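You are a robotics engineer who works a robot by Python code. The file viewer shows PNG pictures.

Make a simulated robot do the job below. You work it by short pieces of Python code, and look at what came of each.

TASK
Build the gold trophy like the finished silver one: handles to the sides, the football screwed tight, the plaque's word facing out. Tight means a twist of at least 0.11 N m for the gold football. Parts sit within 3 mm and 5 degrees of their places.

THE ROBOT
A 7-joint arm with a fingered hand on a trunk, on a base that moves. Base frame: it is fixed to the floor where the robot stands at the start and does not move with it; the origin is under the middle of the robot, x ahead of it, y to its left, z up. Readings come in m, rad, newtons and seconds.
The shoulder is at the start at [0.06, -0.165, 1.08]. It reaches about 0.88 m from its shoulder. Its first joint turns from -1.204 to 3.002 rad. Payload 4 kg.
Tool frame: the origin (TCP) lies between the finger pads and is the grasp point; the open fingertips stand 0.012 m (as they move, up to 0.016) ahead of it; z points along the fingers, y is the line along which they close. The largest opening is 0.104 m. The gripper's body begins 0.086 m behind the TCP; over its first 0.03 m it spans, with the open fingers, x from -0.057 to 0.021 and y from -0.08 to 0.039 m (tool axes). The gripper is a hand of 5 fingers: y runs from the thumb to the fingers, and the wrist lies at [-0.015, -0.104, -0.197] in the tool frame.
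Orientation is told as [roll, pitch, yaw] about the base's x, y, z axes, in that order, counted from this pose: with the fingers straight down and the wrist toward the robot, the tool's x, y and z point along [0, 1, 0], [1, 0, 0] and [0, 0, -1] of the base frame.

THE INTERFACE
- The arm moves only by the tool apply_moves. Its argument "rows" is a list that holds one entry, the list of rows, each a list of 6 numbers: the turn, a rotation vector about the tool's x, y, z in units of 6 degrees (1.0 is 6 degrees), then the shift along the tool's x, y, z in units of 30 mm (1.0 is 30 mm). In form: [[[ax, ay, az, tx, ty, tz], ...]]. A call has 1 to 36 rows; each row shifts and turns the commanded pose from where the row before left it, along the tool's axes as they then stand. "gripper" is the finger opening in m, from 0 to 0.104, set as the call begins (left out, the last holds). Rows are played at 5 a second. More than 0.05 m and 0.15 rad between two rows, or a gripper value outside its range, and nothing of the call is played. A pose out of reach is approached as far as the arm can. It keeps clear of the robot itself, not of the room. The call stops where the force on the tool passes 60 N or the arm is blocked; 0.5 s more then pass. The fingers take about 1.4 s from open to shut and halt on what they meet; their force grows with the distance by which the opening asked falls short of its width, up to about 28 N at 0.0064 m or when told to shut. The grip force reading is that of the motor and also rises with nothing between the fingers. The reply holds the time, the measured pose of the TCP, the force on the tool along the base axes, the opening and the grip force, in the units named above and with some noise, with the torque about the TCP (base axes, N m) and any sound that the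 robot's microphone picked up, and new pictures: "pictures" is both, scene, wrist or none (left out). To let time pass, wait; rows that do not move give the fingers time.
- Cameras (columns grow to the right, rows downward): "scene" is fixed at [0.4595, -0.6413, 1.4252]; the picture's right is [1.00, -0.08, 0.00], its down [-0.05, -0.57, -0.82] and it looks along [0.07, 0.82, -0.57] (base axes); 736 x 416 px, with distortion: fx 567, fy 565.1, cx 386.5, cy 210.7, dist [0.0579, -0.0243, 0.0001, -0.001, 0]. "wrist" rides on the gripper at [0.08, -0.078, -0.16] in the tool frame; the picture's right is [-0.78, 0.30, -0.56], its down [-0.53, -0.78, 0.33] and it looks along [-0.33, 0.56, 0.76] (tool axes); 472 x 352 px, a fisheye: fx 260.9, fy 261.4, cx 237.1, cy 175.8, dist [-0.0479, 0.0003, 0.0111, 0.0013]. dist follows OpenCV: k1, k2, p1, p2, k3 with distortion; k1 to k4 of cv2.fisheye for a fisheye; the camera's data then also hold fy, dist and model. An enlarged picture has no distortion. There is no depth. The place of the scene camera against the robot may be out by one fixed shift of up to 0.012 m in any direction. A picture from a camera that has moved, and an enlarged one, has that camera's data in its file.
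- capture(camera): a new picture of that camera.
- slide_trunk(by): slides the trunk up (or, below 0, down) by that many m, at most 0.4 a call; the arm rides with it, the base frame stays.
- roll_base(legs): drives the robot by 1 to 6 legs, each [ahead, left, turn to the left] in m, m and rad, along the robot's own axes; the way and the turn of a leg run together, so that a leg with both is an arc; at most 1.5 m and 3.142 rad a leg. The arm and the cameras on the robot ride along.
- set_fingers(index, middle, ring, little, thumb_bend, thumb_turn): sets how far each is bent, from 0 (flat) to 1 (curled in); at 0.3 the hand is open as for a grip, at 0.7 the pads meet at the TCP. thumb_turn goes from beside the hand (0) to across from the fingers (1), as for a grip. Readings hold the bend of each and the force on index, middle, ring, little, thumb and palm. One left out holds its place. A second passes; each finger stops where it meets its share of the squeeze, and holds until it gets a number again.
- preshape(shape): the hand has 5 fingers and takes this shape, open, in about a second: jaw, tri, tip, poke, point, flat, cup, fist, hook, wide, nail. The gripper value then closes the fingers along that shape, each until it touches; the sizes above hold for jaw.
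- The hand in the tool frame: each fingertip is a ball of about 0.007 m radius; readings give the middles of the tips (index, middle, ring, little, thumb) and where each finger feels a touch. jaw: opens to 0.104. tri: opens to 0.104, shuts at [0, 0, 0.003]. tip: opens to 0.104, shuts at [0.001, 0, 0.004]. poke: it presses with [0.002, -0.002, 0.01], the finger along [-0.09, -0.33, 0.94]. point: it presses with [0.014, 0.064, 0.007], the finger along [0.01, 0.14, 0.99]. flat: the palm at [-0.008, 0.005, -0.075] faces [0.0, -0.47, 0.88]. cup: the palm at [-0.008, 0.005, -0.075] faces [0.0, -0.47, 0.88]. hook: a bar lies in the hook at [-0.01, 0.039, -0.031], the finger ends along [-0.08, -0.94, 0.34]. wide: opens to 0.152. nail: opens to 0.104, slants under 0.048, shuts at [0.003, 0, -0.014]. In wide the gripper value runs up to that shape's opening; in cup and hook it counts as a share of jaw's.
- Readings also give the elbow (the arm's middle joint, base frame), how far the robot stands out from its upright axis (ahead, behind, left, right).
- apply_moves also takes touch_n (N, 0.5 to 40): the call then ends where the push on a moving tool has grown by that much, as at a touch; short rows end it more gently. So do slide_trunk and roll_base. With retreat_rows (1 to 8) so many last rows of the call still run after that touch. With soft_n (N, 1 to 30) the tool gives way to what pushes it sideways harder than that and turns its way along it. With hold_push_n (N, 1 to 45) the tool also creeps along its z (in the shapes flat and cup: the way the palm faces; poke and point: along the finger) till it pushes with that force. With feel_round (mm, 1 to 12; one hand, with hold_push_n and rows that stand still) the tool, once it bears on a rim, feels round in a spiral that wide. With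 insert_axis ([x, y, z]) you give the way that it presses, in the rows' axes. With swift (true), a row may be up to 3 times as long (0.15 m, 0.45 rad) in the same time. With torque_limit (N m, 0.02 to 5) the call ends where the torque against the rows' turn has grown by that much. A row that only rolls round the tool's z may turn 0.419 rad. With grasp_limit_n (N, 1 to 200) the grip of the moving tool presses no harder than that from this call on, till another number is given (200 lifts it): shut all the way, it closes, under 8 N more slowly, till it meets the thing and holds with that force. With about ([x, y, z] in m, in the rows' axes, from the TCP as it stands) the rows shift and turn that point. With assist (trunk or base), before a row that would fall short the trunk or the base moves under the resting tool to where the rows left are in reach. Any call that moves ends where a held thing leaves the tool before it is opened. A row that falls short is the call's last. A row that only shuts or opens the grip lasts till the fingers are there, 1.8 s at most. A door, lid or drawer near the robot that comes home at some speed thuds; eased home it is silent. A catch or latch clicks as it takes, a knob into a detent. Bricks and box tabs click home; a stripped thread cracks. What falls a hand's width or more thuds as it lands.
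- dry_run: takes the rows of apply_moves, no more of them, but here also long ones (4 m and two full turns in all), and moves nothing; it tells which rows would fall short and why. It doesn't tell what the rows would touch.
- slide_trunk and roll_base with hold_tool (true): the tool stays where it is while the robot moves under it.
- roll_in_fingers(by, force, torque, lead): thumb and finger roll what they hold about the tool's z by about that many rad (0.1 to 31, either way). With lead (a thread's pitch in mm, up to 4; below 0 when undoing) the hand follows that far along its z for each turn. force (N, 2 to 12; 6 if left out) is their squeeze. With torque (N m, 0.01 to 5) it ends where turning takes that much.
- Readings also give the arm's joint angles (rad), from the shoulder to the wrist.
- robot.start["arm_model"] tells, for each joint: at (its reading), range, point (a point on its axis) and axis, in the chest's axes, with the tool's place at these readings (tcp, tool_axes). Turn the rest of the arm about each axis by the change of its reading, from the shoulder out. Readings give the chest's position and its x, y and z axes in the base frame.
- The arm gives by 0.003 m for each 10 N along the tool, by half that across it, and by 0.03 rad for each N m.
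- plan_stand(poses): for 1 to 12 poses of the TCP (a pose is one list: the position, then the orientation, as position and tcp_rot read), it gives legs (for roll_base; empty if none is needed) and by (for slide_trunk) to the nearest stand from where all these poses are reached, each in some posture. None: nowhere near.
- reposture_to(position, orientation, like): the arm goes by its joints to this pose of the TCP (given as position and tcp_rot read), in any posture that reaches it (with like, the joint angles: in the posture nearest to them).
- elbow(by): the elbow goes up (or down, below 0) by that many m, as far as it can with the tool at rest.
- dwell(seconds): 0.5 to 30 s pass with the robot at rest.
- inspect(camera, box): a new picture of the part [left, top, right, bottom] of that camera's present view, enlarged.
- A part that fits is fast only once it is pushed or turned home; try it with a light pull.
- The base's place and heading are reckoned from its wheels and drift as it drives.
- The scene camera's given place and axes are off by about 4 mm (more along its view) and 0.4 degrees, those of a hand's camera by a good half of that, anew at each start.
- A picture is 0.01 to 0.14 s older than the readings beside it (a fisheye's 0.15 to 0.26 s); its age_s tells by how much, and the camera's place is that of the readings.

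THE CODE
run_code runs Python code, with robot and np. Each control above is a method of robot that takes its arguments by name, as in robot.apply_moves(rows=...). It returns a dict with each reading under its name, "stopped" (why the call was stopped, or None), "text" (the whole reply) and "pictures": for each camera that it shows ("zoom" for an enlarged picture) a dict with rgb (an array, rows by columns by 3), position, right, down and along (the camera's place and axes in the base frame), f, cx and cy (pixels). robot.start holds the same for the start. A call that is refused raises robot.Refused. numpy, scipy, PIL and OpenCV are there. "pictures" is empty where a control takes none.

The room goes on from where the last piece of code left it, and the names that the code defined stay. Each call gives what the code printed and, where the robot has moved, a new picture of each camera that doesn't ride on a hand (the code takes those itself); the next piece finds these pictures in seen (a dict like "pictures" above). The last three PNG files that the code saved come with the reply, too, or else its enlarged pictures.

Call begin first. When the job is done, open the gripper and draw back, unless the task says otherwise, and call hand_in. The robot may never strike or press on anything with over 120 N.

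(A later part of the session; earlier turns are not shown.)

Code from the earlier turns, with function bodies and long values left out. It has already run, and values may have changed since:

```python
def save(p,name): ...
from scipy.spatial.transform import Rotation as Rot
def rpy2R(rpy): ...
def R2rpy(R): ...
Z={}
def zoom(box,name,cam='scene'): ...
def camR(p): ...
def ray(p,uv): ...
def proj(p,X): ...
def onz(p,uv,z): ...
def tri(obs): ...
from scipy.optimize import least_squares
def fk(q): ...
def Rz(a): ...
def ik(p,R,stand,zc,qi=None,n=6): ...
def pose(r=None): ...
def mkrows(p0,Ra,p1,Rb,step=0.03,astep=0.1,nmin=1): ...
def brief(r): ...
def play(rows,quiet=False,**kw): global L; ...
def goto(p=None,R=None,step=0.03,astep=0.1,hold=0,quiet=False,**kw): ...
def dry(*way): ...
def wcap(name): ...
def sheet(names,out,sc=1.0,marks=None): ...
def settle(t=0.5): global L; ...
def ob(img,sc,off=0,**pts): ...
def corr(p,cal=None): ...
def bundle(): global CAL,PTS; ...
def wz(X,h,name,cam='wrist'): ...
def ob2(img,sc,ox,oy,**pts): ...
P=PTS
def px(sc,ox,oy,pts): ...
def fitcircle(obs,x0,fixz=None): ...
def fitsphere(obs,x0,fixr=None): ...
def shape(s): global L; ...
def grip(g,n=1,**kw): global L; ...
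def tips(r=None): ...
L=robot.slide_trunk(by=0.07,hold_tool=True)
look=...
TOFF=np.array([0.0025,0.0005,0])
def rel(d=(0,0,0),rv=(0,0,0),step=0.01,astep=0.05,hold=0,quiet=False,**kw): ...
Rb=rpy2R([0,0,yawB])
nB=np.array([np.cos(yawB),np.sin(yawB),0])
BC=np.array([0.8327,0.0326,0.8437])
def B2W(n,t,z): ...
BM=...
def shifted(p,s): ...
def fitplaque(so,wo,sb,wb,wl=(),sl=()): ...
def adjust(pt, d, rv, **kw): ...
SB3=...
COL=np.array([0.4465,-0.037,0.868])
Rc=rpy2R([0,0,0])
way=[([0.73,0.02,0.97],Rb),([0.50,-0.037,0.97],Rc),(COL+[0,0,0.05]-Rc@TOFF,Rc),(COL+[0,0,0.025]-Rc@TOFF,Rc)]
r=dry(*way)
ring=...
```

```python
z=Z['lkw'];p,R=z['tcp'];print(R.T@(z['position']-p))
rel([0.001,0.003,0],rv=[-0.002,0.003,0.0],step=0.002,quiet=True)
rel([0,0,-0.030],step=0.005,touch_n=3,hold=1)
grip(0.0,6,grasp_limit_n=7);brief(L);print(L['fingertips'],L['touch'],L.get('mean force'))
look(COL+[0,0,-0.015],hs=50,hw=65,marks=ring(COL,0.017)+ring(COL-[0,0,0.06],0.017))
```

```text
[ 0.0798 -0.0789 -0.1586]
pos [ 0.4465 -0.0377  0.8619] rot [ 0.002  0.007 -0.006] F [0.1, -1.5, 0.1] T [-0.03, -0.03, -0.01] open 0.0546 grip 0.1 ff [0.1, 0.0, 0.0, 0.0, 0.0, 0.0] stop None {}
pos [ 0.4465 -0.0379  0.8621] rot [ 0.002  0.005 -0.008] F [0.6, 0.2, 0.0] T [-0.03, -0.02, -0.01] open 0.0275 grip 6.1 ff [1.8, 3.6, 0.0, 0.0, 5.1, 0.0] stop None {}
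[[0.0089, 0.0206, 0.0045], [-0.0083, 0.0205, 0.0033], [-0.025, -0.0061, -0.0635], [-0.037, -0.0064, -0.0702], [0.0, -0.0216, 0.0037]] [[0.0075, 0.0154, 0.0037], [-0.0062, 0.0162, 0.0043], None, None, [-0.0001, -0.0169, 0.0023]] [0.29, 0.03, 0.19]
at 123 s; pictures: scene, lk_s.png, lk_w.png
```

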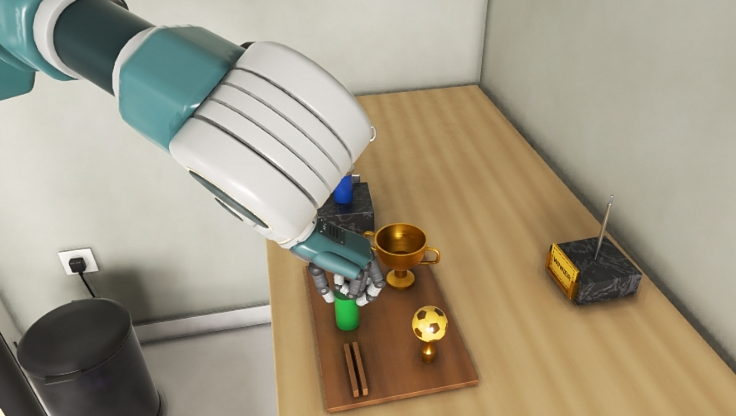

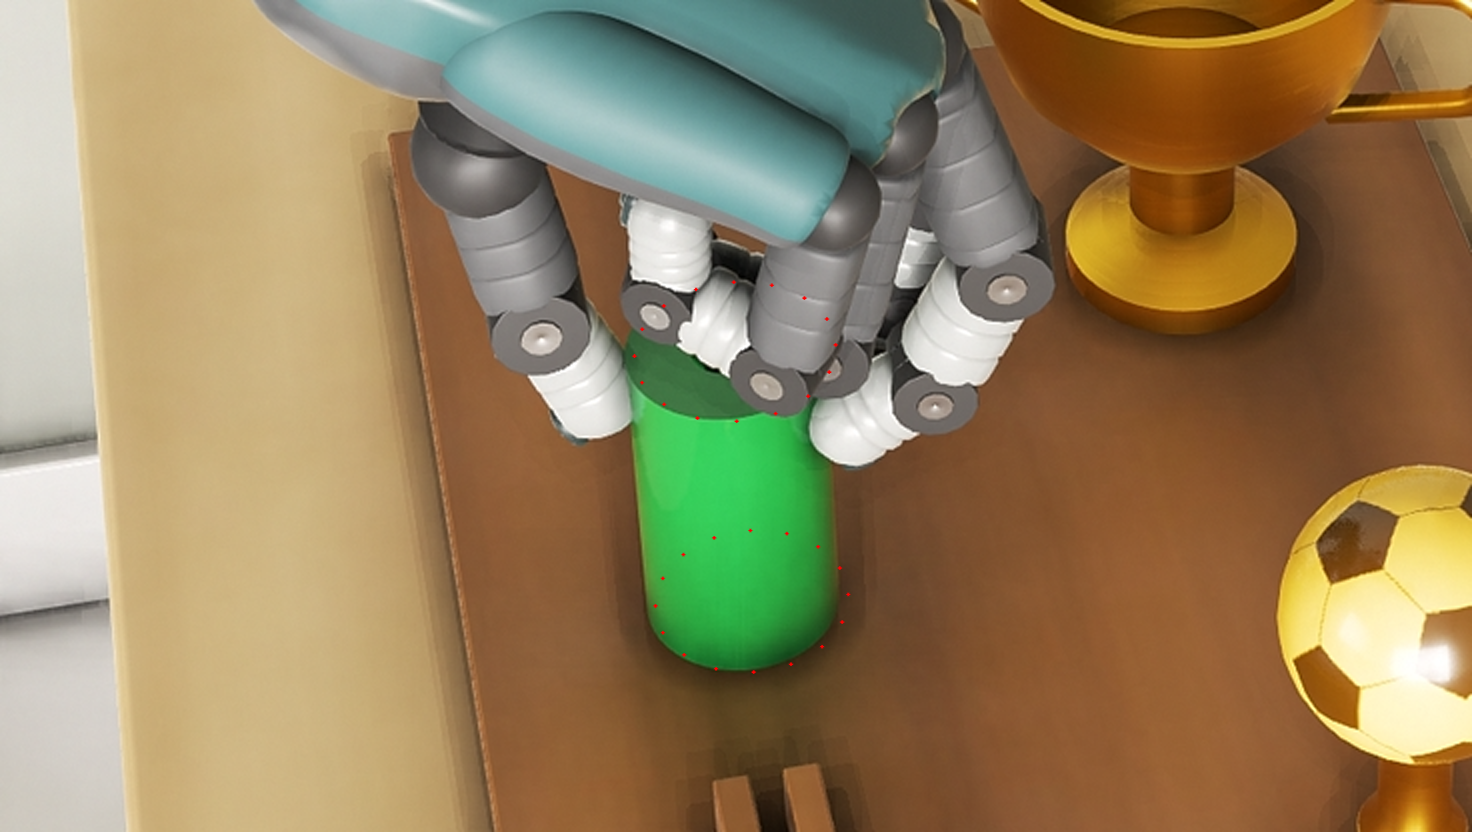

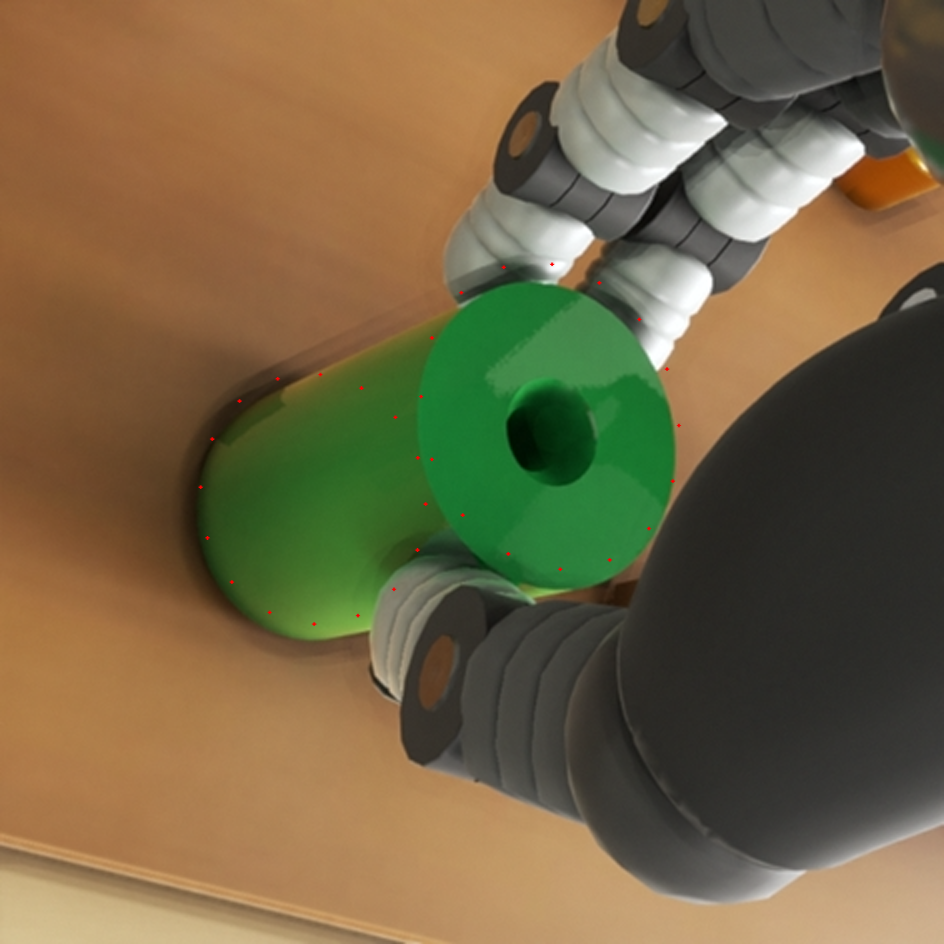

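```python
Z['colref']=Z['lkw']
grip(0.0,3,grasp_limit_n=10)
rel([0,0,0.02],step=0.004,hold=3);print(L['fingertips'],L['touch'],L.get('mean force'))
ROD=P['tip'].copy()
way=[([0.46,-0.037,0.97],Rc),([0.60,-0.02,1.04],Rc),([ROD[0]-0.002,ROD[1],1.04],Rb),([ROD[0],ROD[1],1.028],Rb)]
r=dry(*way,([ROD[0],ROD[1],0.895],Rb))
if 'would fall short' not in r['text'] and L['gripper_force']>5:
    for w in way:
        goto(*w,quiet=True,step=0.02)
        if L['stopped']:break
    settle();brief(L);print(L['fingertips'],L['touch']);print(L['joint angles'],L['elbow'],L['chest position'])
    look(ROD+[0,0,0.03],hs=40,hw=60,marks=[ROD])
```

```text
pos [ 0.4449 -0.0395  0.8811] rot [ 0.001  0.005 -0.003] F [-0.6, -0.5, -0.3] T [-0.01, 0.01, -0.02] open 0.0266 grip 9.9 ff [3.9, 5.2, 0.0, 0.0, 8.6, 0.0] stop None {}
[[0.0098, 0.0194, 0.0033], [-0.008, 0.0204, 0.0038], [-0.0255, -0.0036, -0.0658], [-0.0374, -0.0046, -0.0704], [0.0, -0.0216, 0.0037]] [[0.007, 0.0151, 0.0037], [-0.0064, 0.0153, 0.0044], None, None, [-0.0006, -0.0167, 0.0034]] [0.17, -0.13, -0.3]
would fall short: row 1 (row 1: joint 4 at its end (1 is at the shoulder); short by 0.012 m and 0.0 rad; another posture of the arm reaches the last pose; with assist the robot looks for a place from which the rows are in reach)
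fingertips at the last pose, as now bent (base frame): [[0.851, 0.046, 0.895], [0.855, 0.029, 0.894], [0.834, 0.008, 0.964], [0.836, -0.004, 0.968], [0.812, 0.029, 0.895]]
at 125 s; pictures: scene
```

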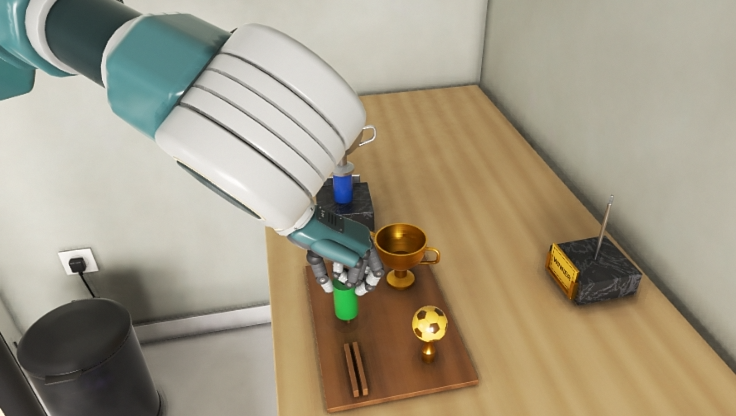

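```python
look(COL+[0,0,-0.03],hs=35,hw=65)
```

```text
at 125 s; pictures: lk_s.png, lk_w.png
```

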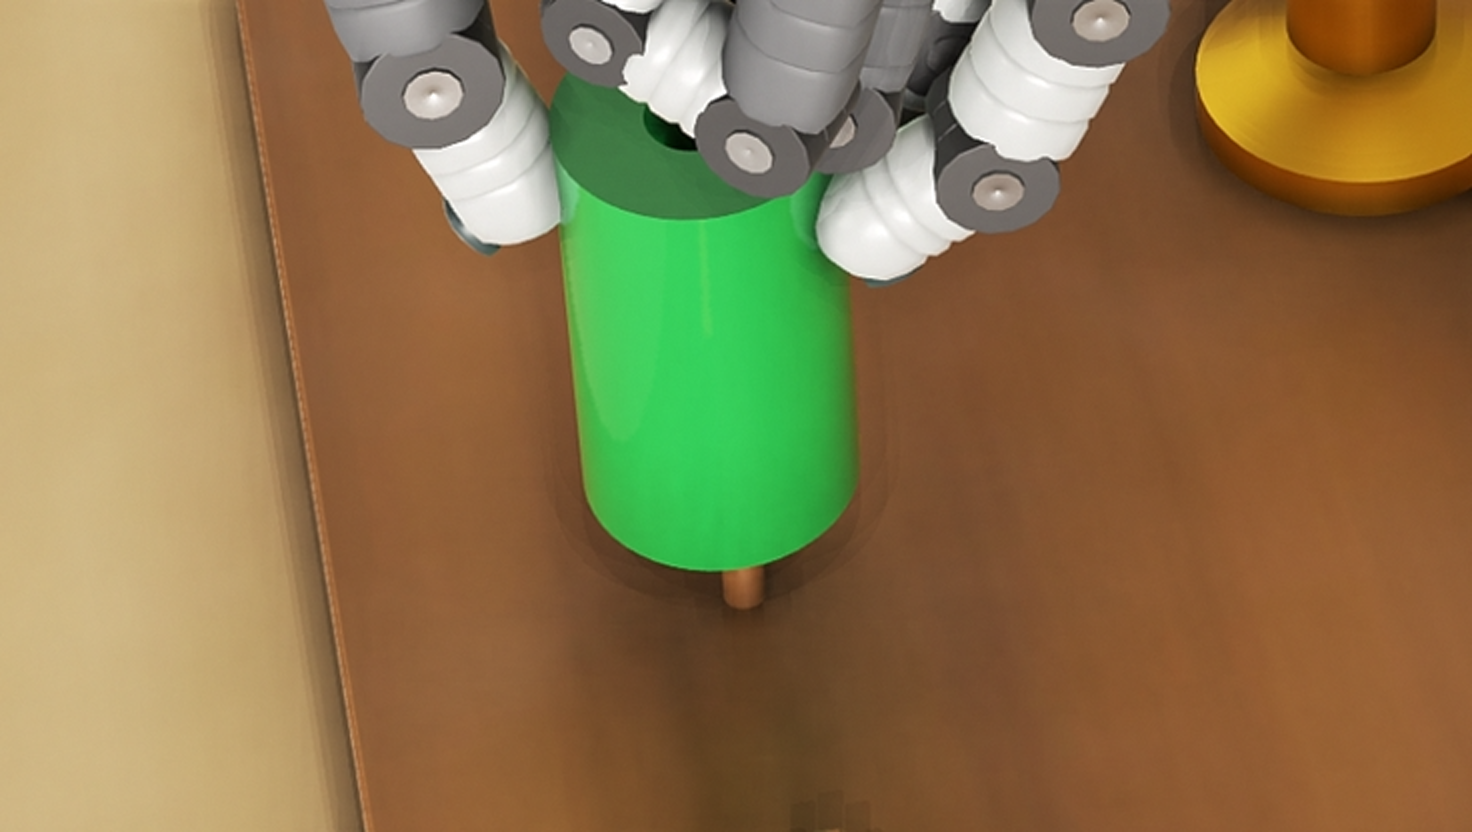

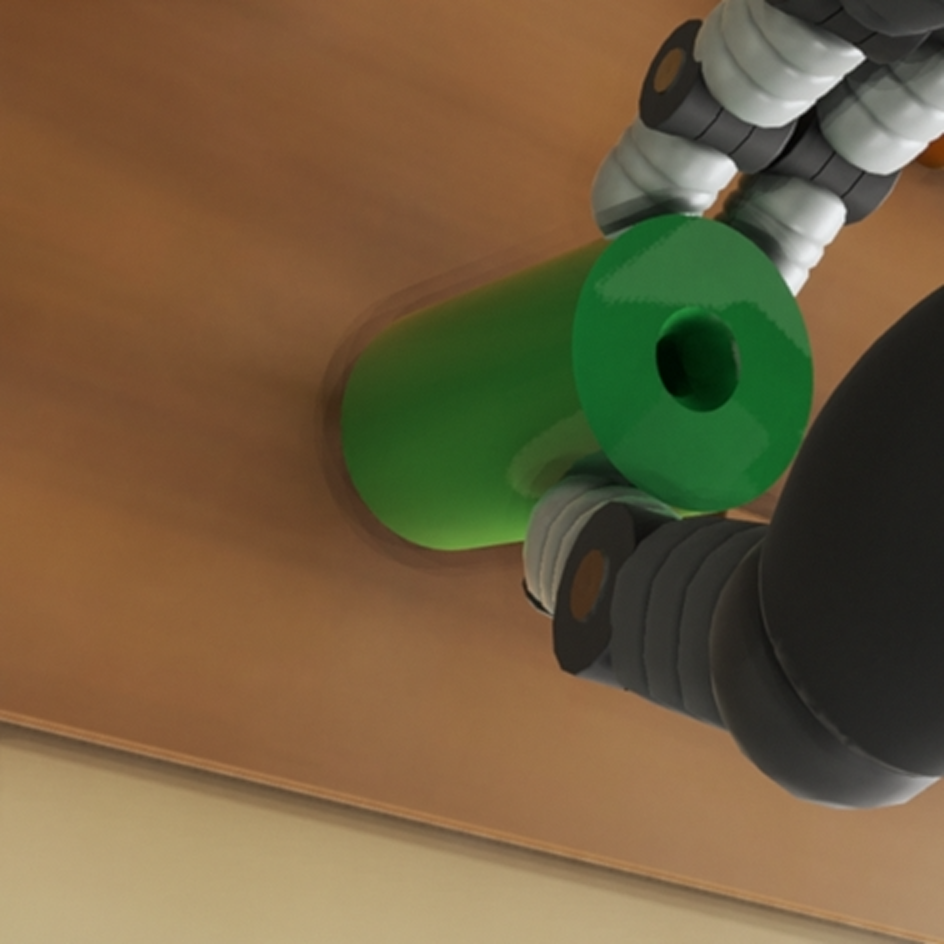

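```python
way=[([0.445,-0.039,0.925],Rc),([0.50,-0.037,0.98],Rc),([0.62,-0.02,1.04],Rc),([ROD[0]-0.002,ROD[1],1.04],Rb),([ROD[0],ROD[1],1.028],Rb)]
r=dry(*way,([ROD[0],ROD[1],0.895],Rb))
if 'would fall short' not in r['text'] and L['gripper_force']>5:
    for i,w in enumerate(way):
        goto(*w,quiet=True,step=0.008 if i in(0,4) else 0.02)
        if L['stopped']:break
    settle();brief(L);print(L['fingertips'],L['touch']);print(L['joint angles'],L['elbow'],L['chest position'])
    look(ROD+[0,0,0.03],hs=40,hw=60,marks=[ROD])
```

```text
every row is in reach
fingertips at the last pose, as now bent (base frame): [[0.851, 0.046, 0.895], [0.855, 0.029, 0.894], [0.835, 0.008, 0.964], [0.836, -0.004, 0.968], [0.813, 0.029, 0.895]]
pos [0.8336 0.0356 1.0274] rot [ 0.002 -0.003  0.187] F [-0.1, 0.7, 0.3] T [0.01, 0.0, 0.01] open 0.0261 grip 9.8 ff [3.6, 5.6, 0.0, 0.0, 8.9, 0.1] stop None {}
[[0.0098, 0.0194, 0.0033], [-0.0091, 0.0204, 0.0043], [-0.0255, -0.0036, -0.0658], [-0.0374, -0.0046, -0.0704], [-0.0009, -0.0215, 0.0034]] [[0.0069, 0.0155, 0.0025], [-0.0066, 0.0161, 0.0044], None, None, [-0.0012, -0.0163, 0.0027]]
[1.114, 1.133, -1.077, 1.127, 0.998, -1.002, 0.635] [0.4728, -0.1931, 1.2357] [0.0062, -0.0023, 1.2992]
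at 134 s; pictures: scene, lk_s.png, lk_w.png
```

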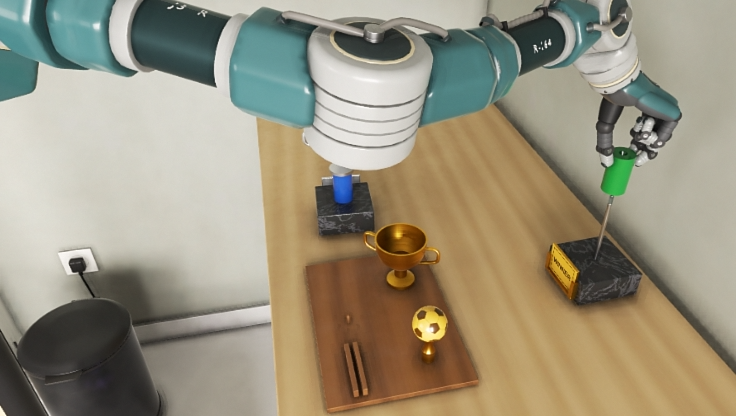

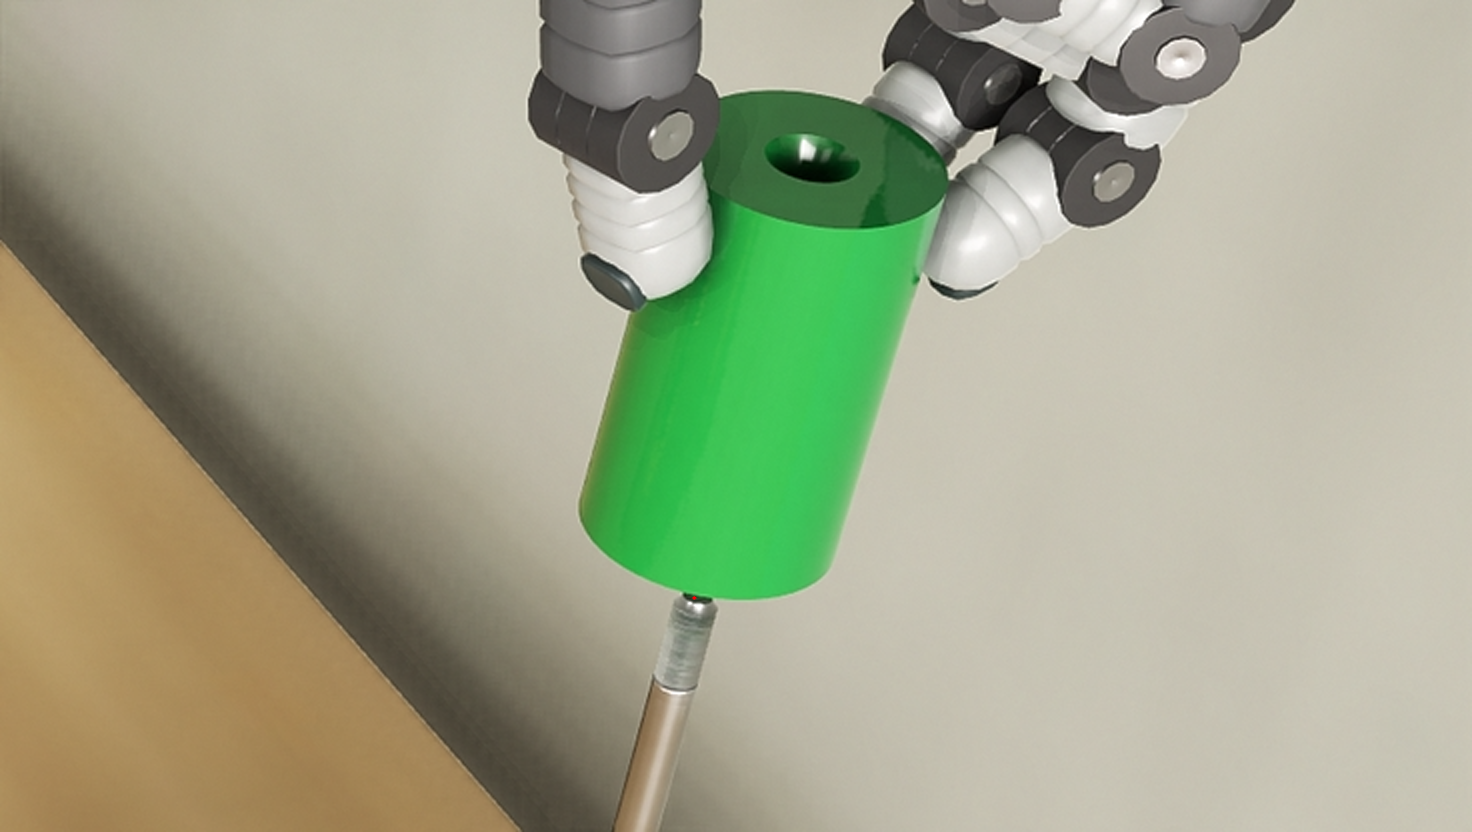

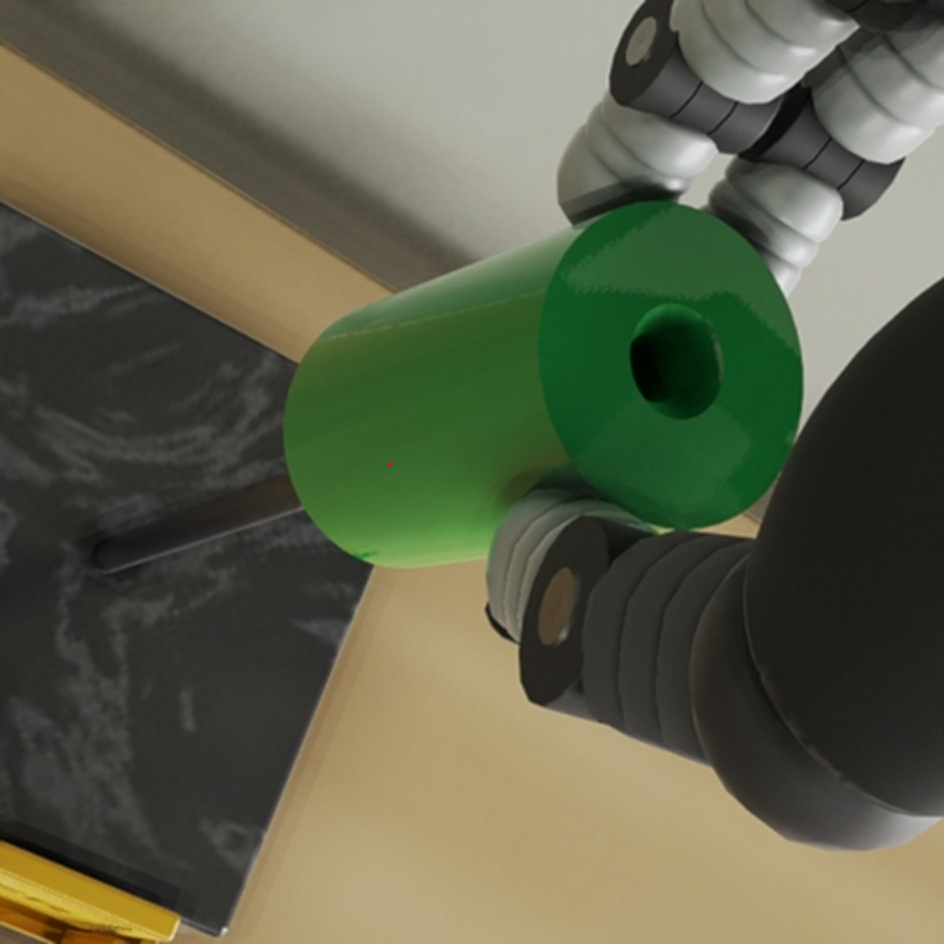

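```python
BM['rb']=np.array([0.8327,0.0326,0.8437])
def fitrev(items,refs,x0,name='lk',extra=None):
    cams={'s':Z[name+'sc'],'w':Z[name+'wc']}
    th=np.linspace(0,2*np.pi,720,endpoint=False)
    rdir=(ROD-BM['rb']);rdir/=np.linalg.norm(rdir)
    def f(x):
        o=ROD+x[:3]/1000;R=Rot.from_rotvec([x[3]/100,x[4]/100,0]).as_matrix();ax=R[:,2]
        cs={'s':shifted(cams['s'],x[5:8]/1000),'w':shifted(cams['w'],x[8:11]/1000)};out=[]
        for c,t,uv,*a in items:
            oo,d=ray(cs[c],px(2,0,0,[uv])[0])
            if t=='circ':
                h,r=a[0]/1000,a[1]/1000;cen=o+ax*h;X=oo+d*((cen-oo)@ax/(d@ax));v=X-cen;n=v/np.linalg.norm(v);tg=np.cross(ax,n);m=np.cross(tg,d);m/=np.linalg.norm(m)
                out.append((np.linalg.norm(v)-r)*abs(n@m))
            elif t=='pt':
                e=np.cross(d,o+ax*a[0]/1000-oo);out+=[e@cs[c]['right'],e@cs[c]['down']]
            elif t=='sil':
                n=np.cross(d,ax);n/=np.linalg.norm(n);out.append(abs(n@(o-oo))-a[0]/1000)
            elif t=='sph':
                out.append(np.linalg.norm(np.cross(d,o+ax*a[0]/1000-oo))-a[1]/1000)
        for c,t,uv,*a in refs:
            oo,d=ray(cs[c],px(2,0,0,[uv])[0])
            if t=='rod':
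                n=np.cross(d,rdir);n/=np.linalg.norm(n);out.append(n@(ROD-oo))
            else:
                e=np.cross(d,BM[t]-oo);out+=[e@cs[c]['right'],e@cs[c]['down']]
        return np.r_[np.array(out)*1000/0.25,x[5:8]/0.4,x[8:11]/1.0]
    s=least_squares(f,np.r_[x0,0,0,np.zeros(6)]);x=s.x
    sd=np.sqrt(np.diag(np.linalg.inv(s.jac.T@s.jac)))
    print('bottom - rod tip mm',x[:3].round(2),'+-',sd[:3].round(2),'tilt about x,y deg',np.degrees(x[3:5]/100).round(2),'+-',np.degrees(sd[3:5]/100).round(2),'shifts',x[5:].round(1));print('res',(s.fun[:-6]*0.25).round(1))
    return x
def C(c,pts,h,r): return [(c,'circ',uv,h,r) for uv in pts]
def S(c,pts,r): return [(c,'sil',uv,r) for uv in pts]
x=fitrev(C('w',[(660,201),(539,345),(803,380),(690,528)],60,17)+[('w','pt',(677,361),60)]+C('w',[(284,430),(300,362),(330,540),(385,567)],0,17)+S('w',[(480,263),(450,564)],17)
 +C('s',[(790,91),(948,185),(850,228)],60,17)+[('s','pt',(812,158),60)]+C('s',[(580,510),(740,600),(828,572),(640,577)],0,17)+S('s',[(608,400),(872,420)],17),
 [('w','rb',(107,553)),('w','rod',(293,493)),('w','C',(224,934)),('s','tip',(696,597)),('s','rod',(637,828))],[0,0,10])
```

```text
bottom - rod tip mm [ 0.19  2.46 10.08] +- [0.18 0.21 0.27] tilt about x,y deg [ 2.87 -0.45] +- [0.21 0.2 ] shifts [-0.3  0.1 -0.  -0.5 -0.9 -0. ]
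res [-0.  -0.1 -0.  -0.1  0.   0.  -0.   0.1  0.  -0.  -0.1  0.  -0.1  0.  -0.1  0.  -0.  -0.2 -0.   0.   0.1 -0.3 -0.6 -0.5  0.1 -0.4  0.1  0.1 -0.   0.  -0.2]
at 134 s; pictures: none, as the robot has not moved
```

```python
def align(x,h,**kw):
    pt=ROD+x[:3]/1000
    return adjust(pt,ROD+[0,0,h]-pt,[-x[3]/100,-x[4]/100,0],step=0.002,astep=0.015,hold=2,touch_n=3,**kw)
align(x,0.003)
look(ROD+[0,0,0.025],hs=40,hw=60,marks=[ROD])
```

```text
pos [0.8318 0.0333 1.0215] rot [-0.039  0.01   0.188] F [0.2, -0.3, -0.3] T [0.02, 0.01, 0.0] open 0.0261 grip 10.3 ff [3.7, 6.6, 0.1, 0.0, 9.4, 0.1] stop None {}
at 136 s; pictures: scene, lk_s.png, lk_w.png
```

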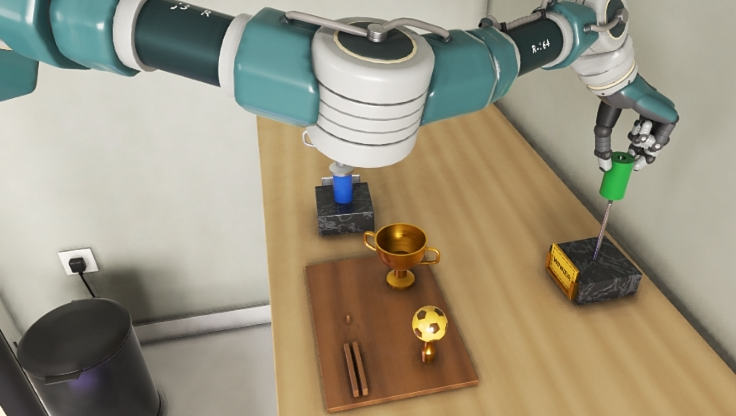

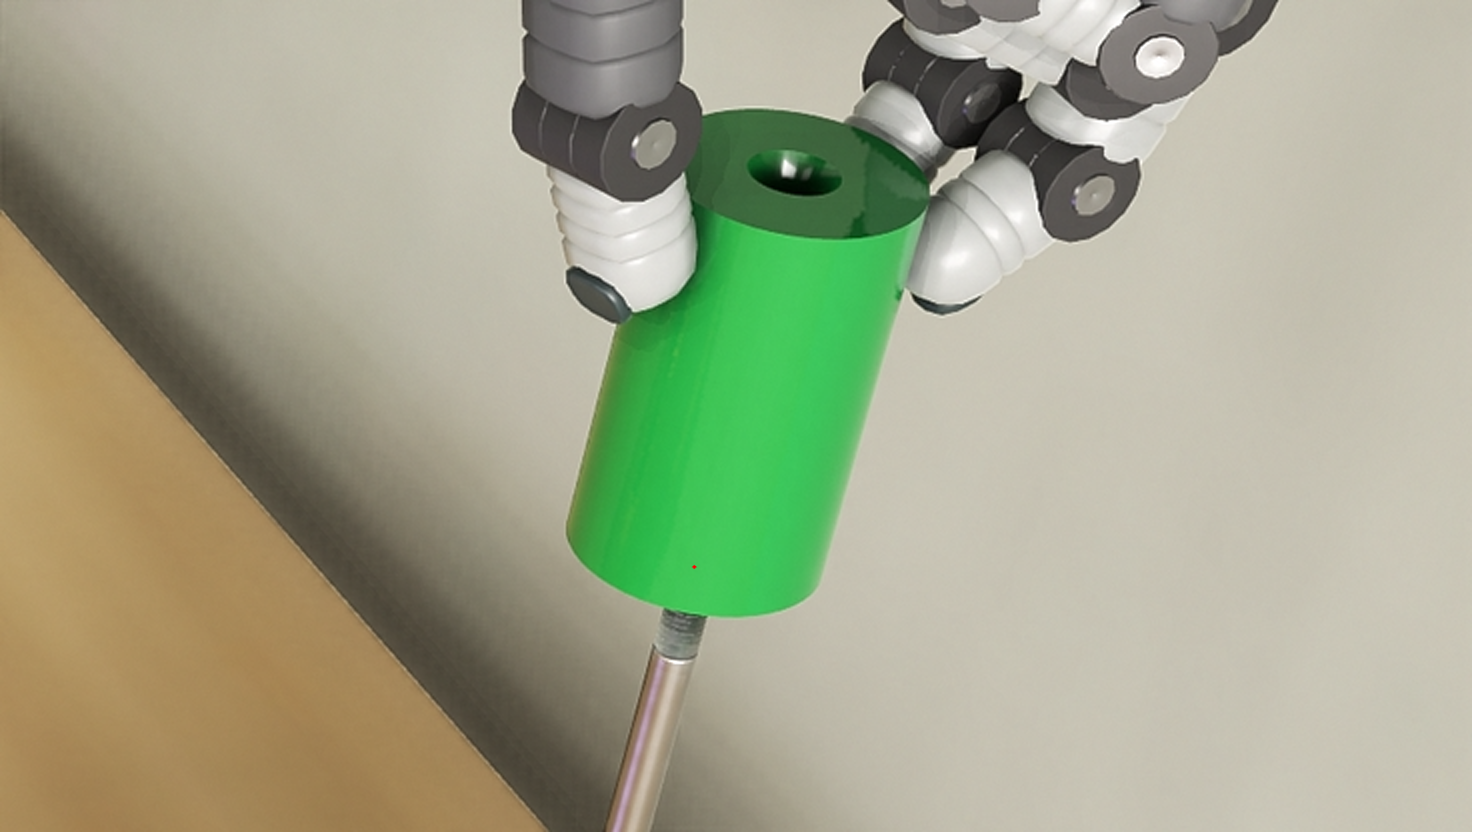

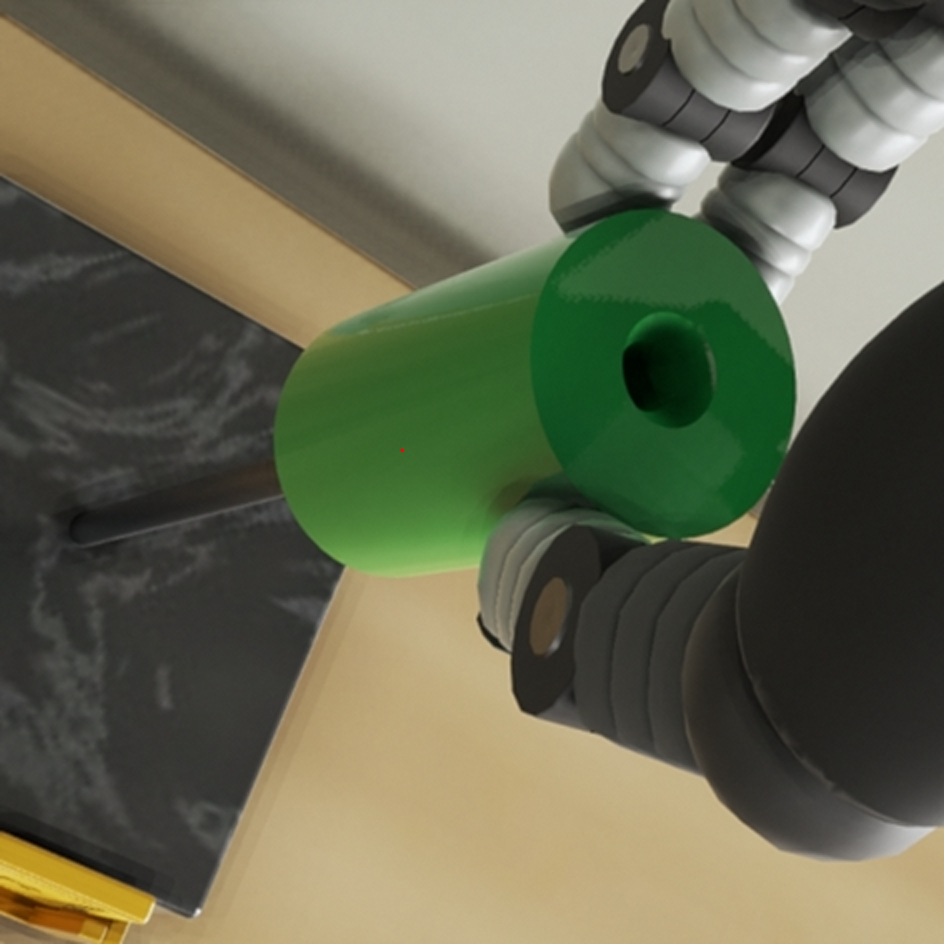

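```python
x=fitrev(C('w',[(653,209),(531,353),(796,388),(682,538)],60,17)+[('w','pt',(670,369),60)]+C('w',[(275,438),(291,370),(321,548),(380,576)],0,17)+S('w',[(472,270),(445,573)],17)
 +C('s',[(775,109),(930,197),(835,239)],60,17)+[('s','pt',(794,172),60)]+C('s',[(567,526),(735,617),(815,590),(630,596)],0,17)+S('s',[(594,415),(858,430)],17),
 [('w','rb',(84,528)),('w','rod',(278,478)),('w','C',(197,915)),('s','rod',(676,655)),('s','rod',(628,828))],[0,0,3])
if np.linalg.norm(x[:2])<1.5:
    align(x,0.001,quiet=True)
    rel([0,0,-0.02],step=0.0012,touch_n=3,hold=2);print(L.get('mean force'))
    look(ROD+[0,0,0.01],hs=40,hw=60,marks=[ROD])
```

```text
bottom - rod tip mm [-0.58  0.87  3.24] +- [0.18 0.22 0.37] tilt about x,y deg [ 0.54 -0.03] +- [0.21 0.2 ] shifts [-0.2  0.3  0.4  0.2 -1.5 -0.1]
res [-0.  -0.2 -0.1 -0.2 -0.1 -0.  -0.2  0.  -0.1 -0.1 -0.1  0.1 -0.   0.   0.1 -0.  -0.  -0.2  0.  -0.   0.1 -0.1 -0.7 -0.2  0.3 -0.3  0.1  0.2 -0.4 -0.1]
pos [0.8323 0.0345 0.998 ] rot [-0.044  0.016  0.186] F [0.1, 0.2, -1.1] T [0.03, -0.01, 0.02] open 0.0272 grip 10.0 ff [3.8, 6.5, 0.1, 0.1, 9.1, 0.0] stop None {}
[0.24, 0.08, -0.8]
at 142 s; pictures: scene, lk_s.png, lk_w.png
```

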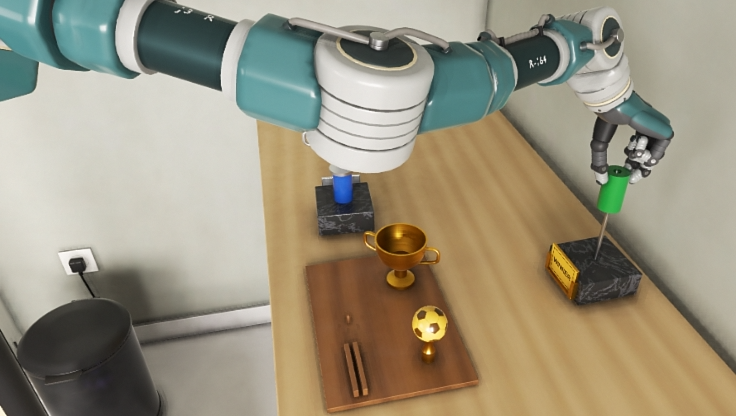

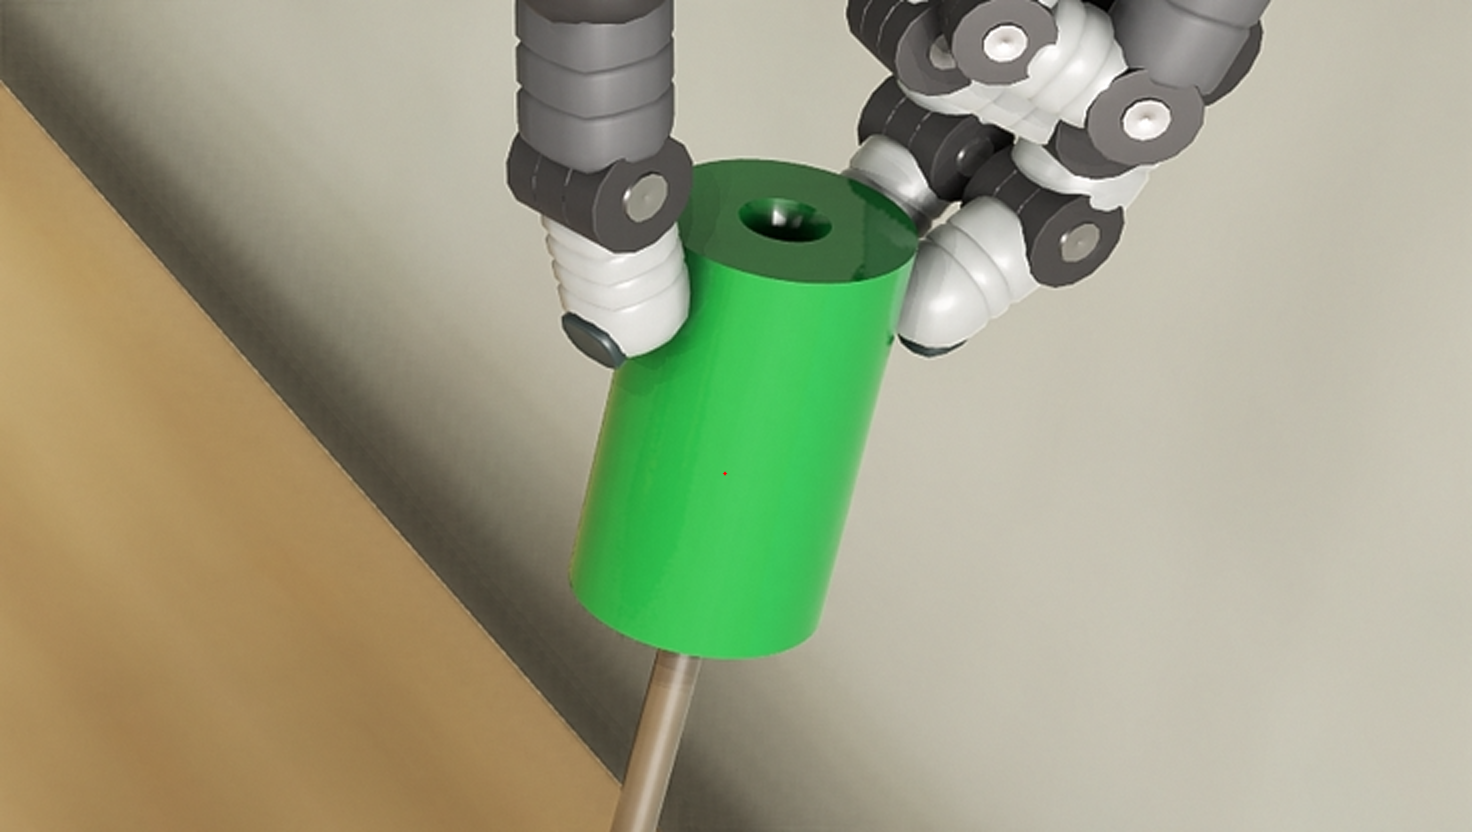

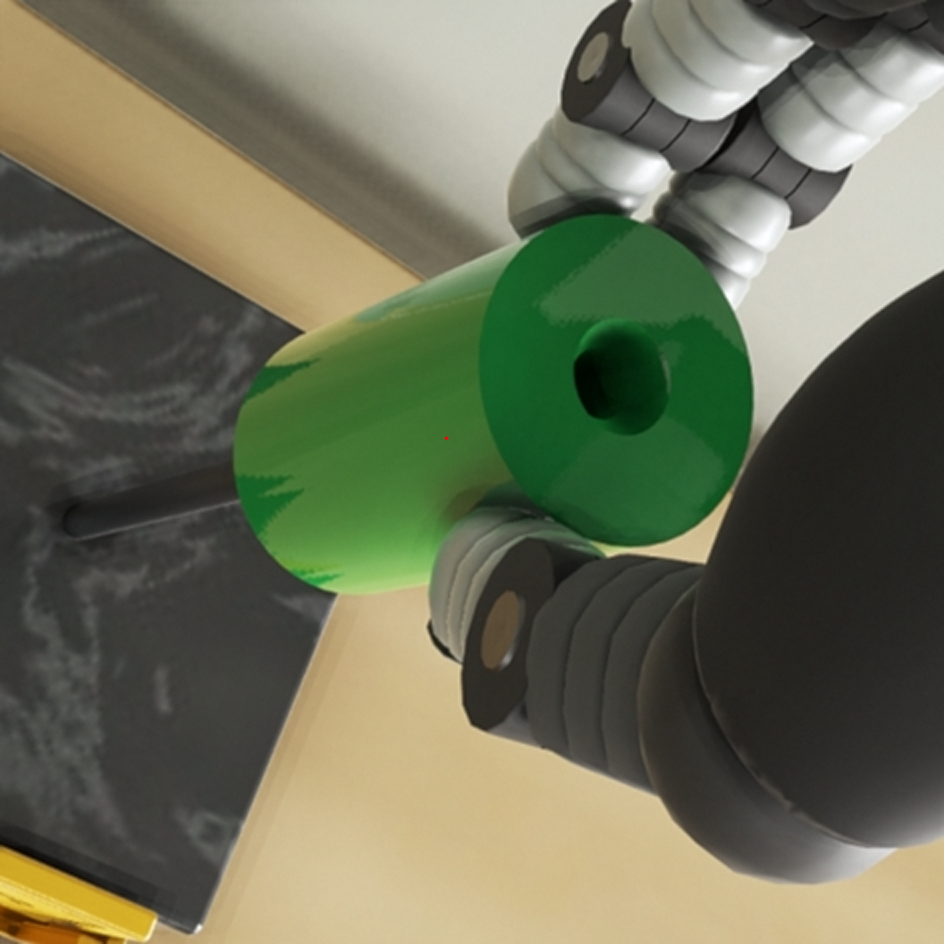

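```python
def mforce():
    settle(0.6);return np.array(L.get('mean force',L['wrist_force']),float)
for i in range(4):
    rel([0,0,-0.022],step=0.002,touch_n=4,quiet=True)
    st=L['stopped'];F=mforce();print(L['position'],F,L['finger forces'],st)
    if st:break
    if np.linalg.norm(F[:2])>1.0: rel(np.r_[F[:2]*0.0003,0],step=0.001,quiet=True)
look(ROD+[0,0,-0.06],hs=55,hw=70,marks=[ROD])
```

```text
[0.8332, 0.0331, 0.9769] [ 0.36  0.84 -0.34] [4.4, 5.9, 0.1, 0.0, 8.7, 0.0] None
[0.8339, 0.0322, 0.9538] [ 0.2   0.23 -0.45] [4.2, 6.0, 0.0, 0.0, 8.8, 0.0] None
[0.8317, 0.0328, 0.9326] [0.56 0.43 0.  ] [4.5, 5.5, 0.0, 0.1, 8.6, 0.0] None
[0.8331, 0.0314, 0.9115] [0.88 1.53 0.23] [5.5, 5.1, 0.1, 0.1, 8.4, 0.0] None
at 155 s; pictures: scene, lk_s.png, lk_w.png
```

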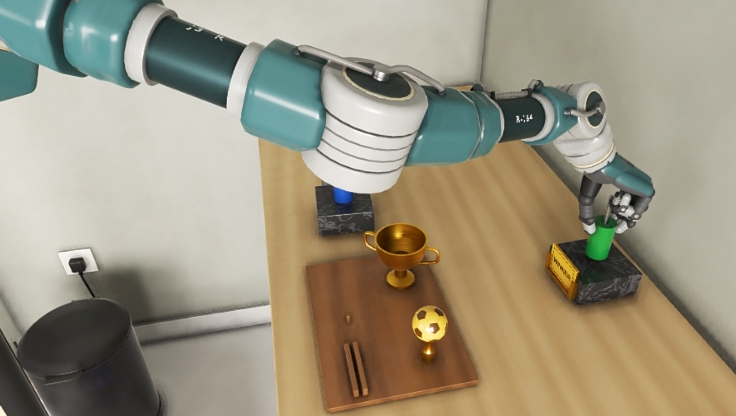

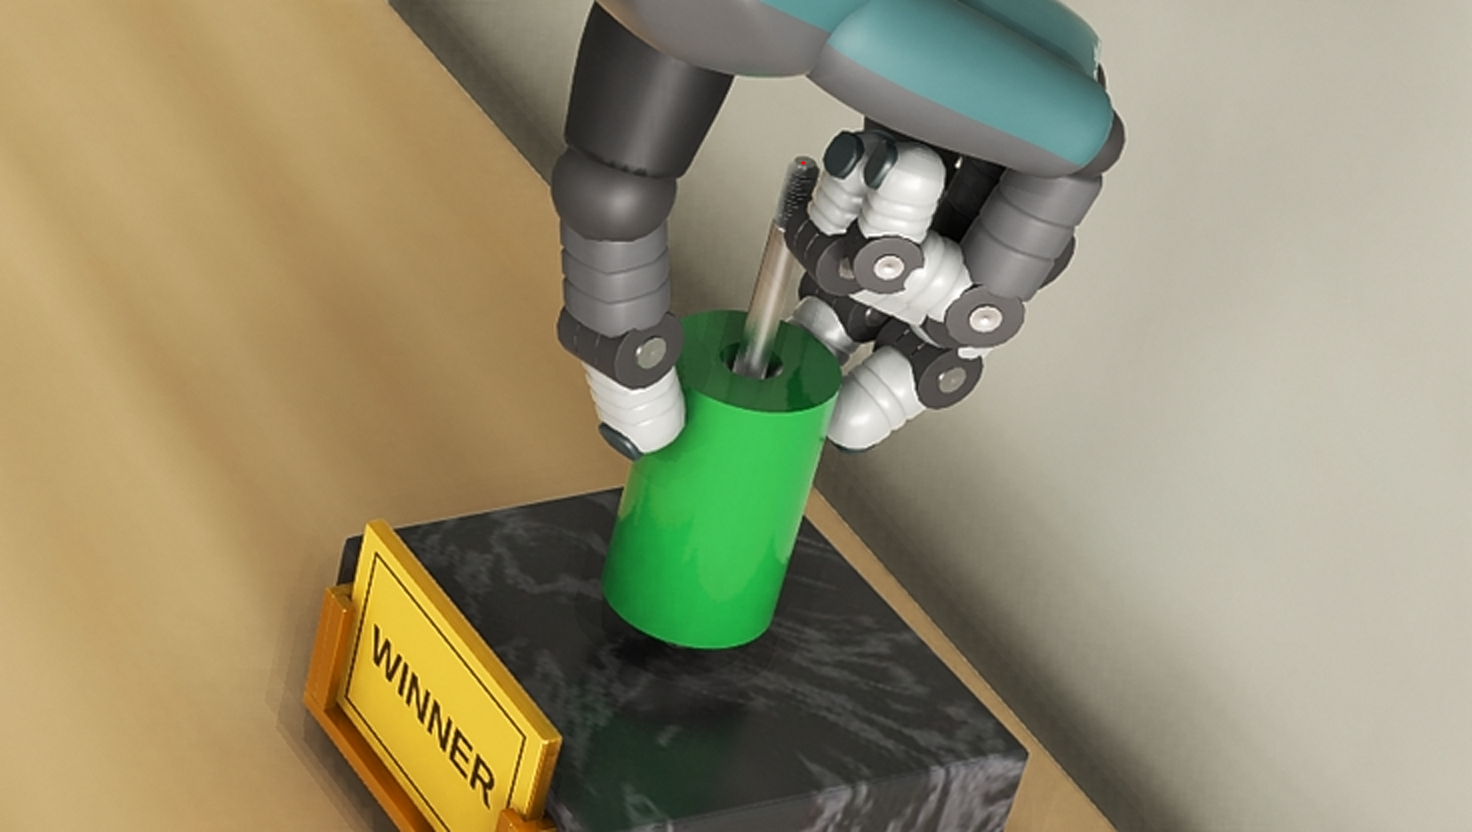

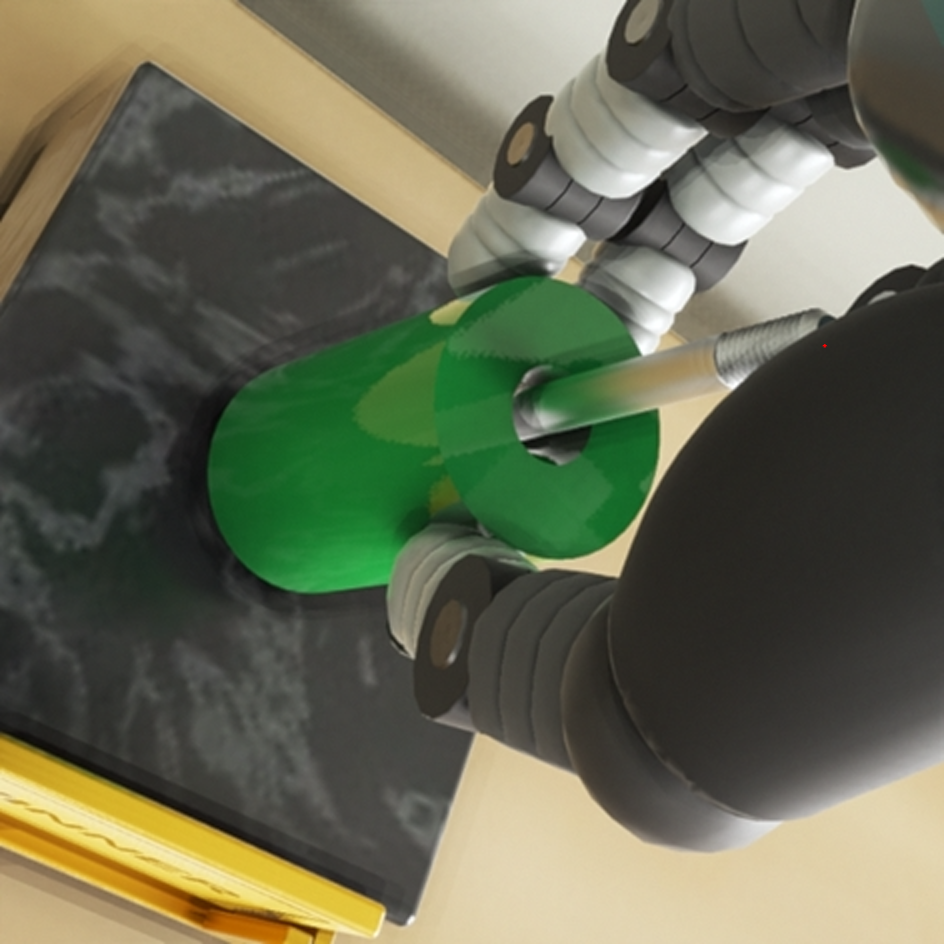

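```python
rel([0.0002,0.0004,-0.017],step=0.001,touch_n=3.5,hold=2);print(mforce(),L['finger forces'],L['position'])
if L['position'][2]<0.901:
    grip(0.05,4);brief(L)
    rel([0,0,0.09],step=0.008,touch_n=4,hold=1)
look(ROD+[0,0,-0.07],hs=55,hw=70,marks=ring(BC,0.017)+ring(BC+[0,0,0.06],0.017))
```

```text
pos [0.8331 0.0329 0.8988] rot [-0.054  0.018  0.189] F [2.3, -0.1, 1.8] T [0.0, 0.01, 0.0] open 0.0264 grip 10.1 ff [5.6, 6.0, 0.1, 0.1, 8.4, 0.0] stop stopped in row 17: the force on the tool changed by as much as was asked; the commanded pose now lies on the row's line, as far along as the tool got {}
[2.27 0.11 1.04] [5.8, 6.5, 0.1, 0.0, 7.6, 0.1] [0.8328, 0.0327, 0.8988]
pos [0.8313 0.0332 0.8986] rot [-0.054  0.017  0.189] F [0.5, 0.2, 0.2] T [0.01, 0.01, 0.03] open 0.0495 grip 0.1 ff [0.0, 0.0, 0.1, 0.0, 0.0, 0.0] stop None {}
pos [0.8333 0.033  0.9872] rot [-0.054  0.017  0.189] F [-0.3, 0.7, -0.7] T [0.01, 0.02, -0.01] open 0.0497 grip 0.1 ff [0.0, 0.0, 0.1, 0.0, 0.1, 0.0] stop None {}
at 166 s; pictures: scene, lk_s.png, lk_w.png
```

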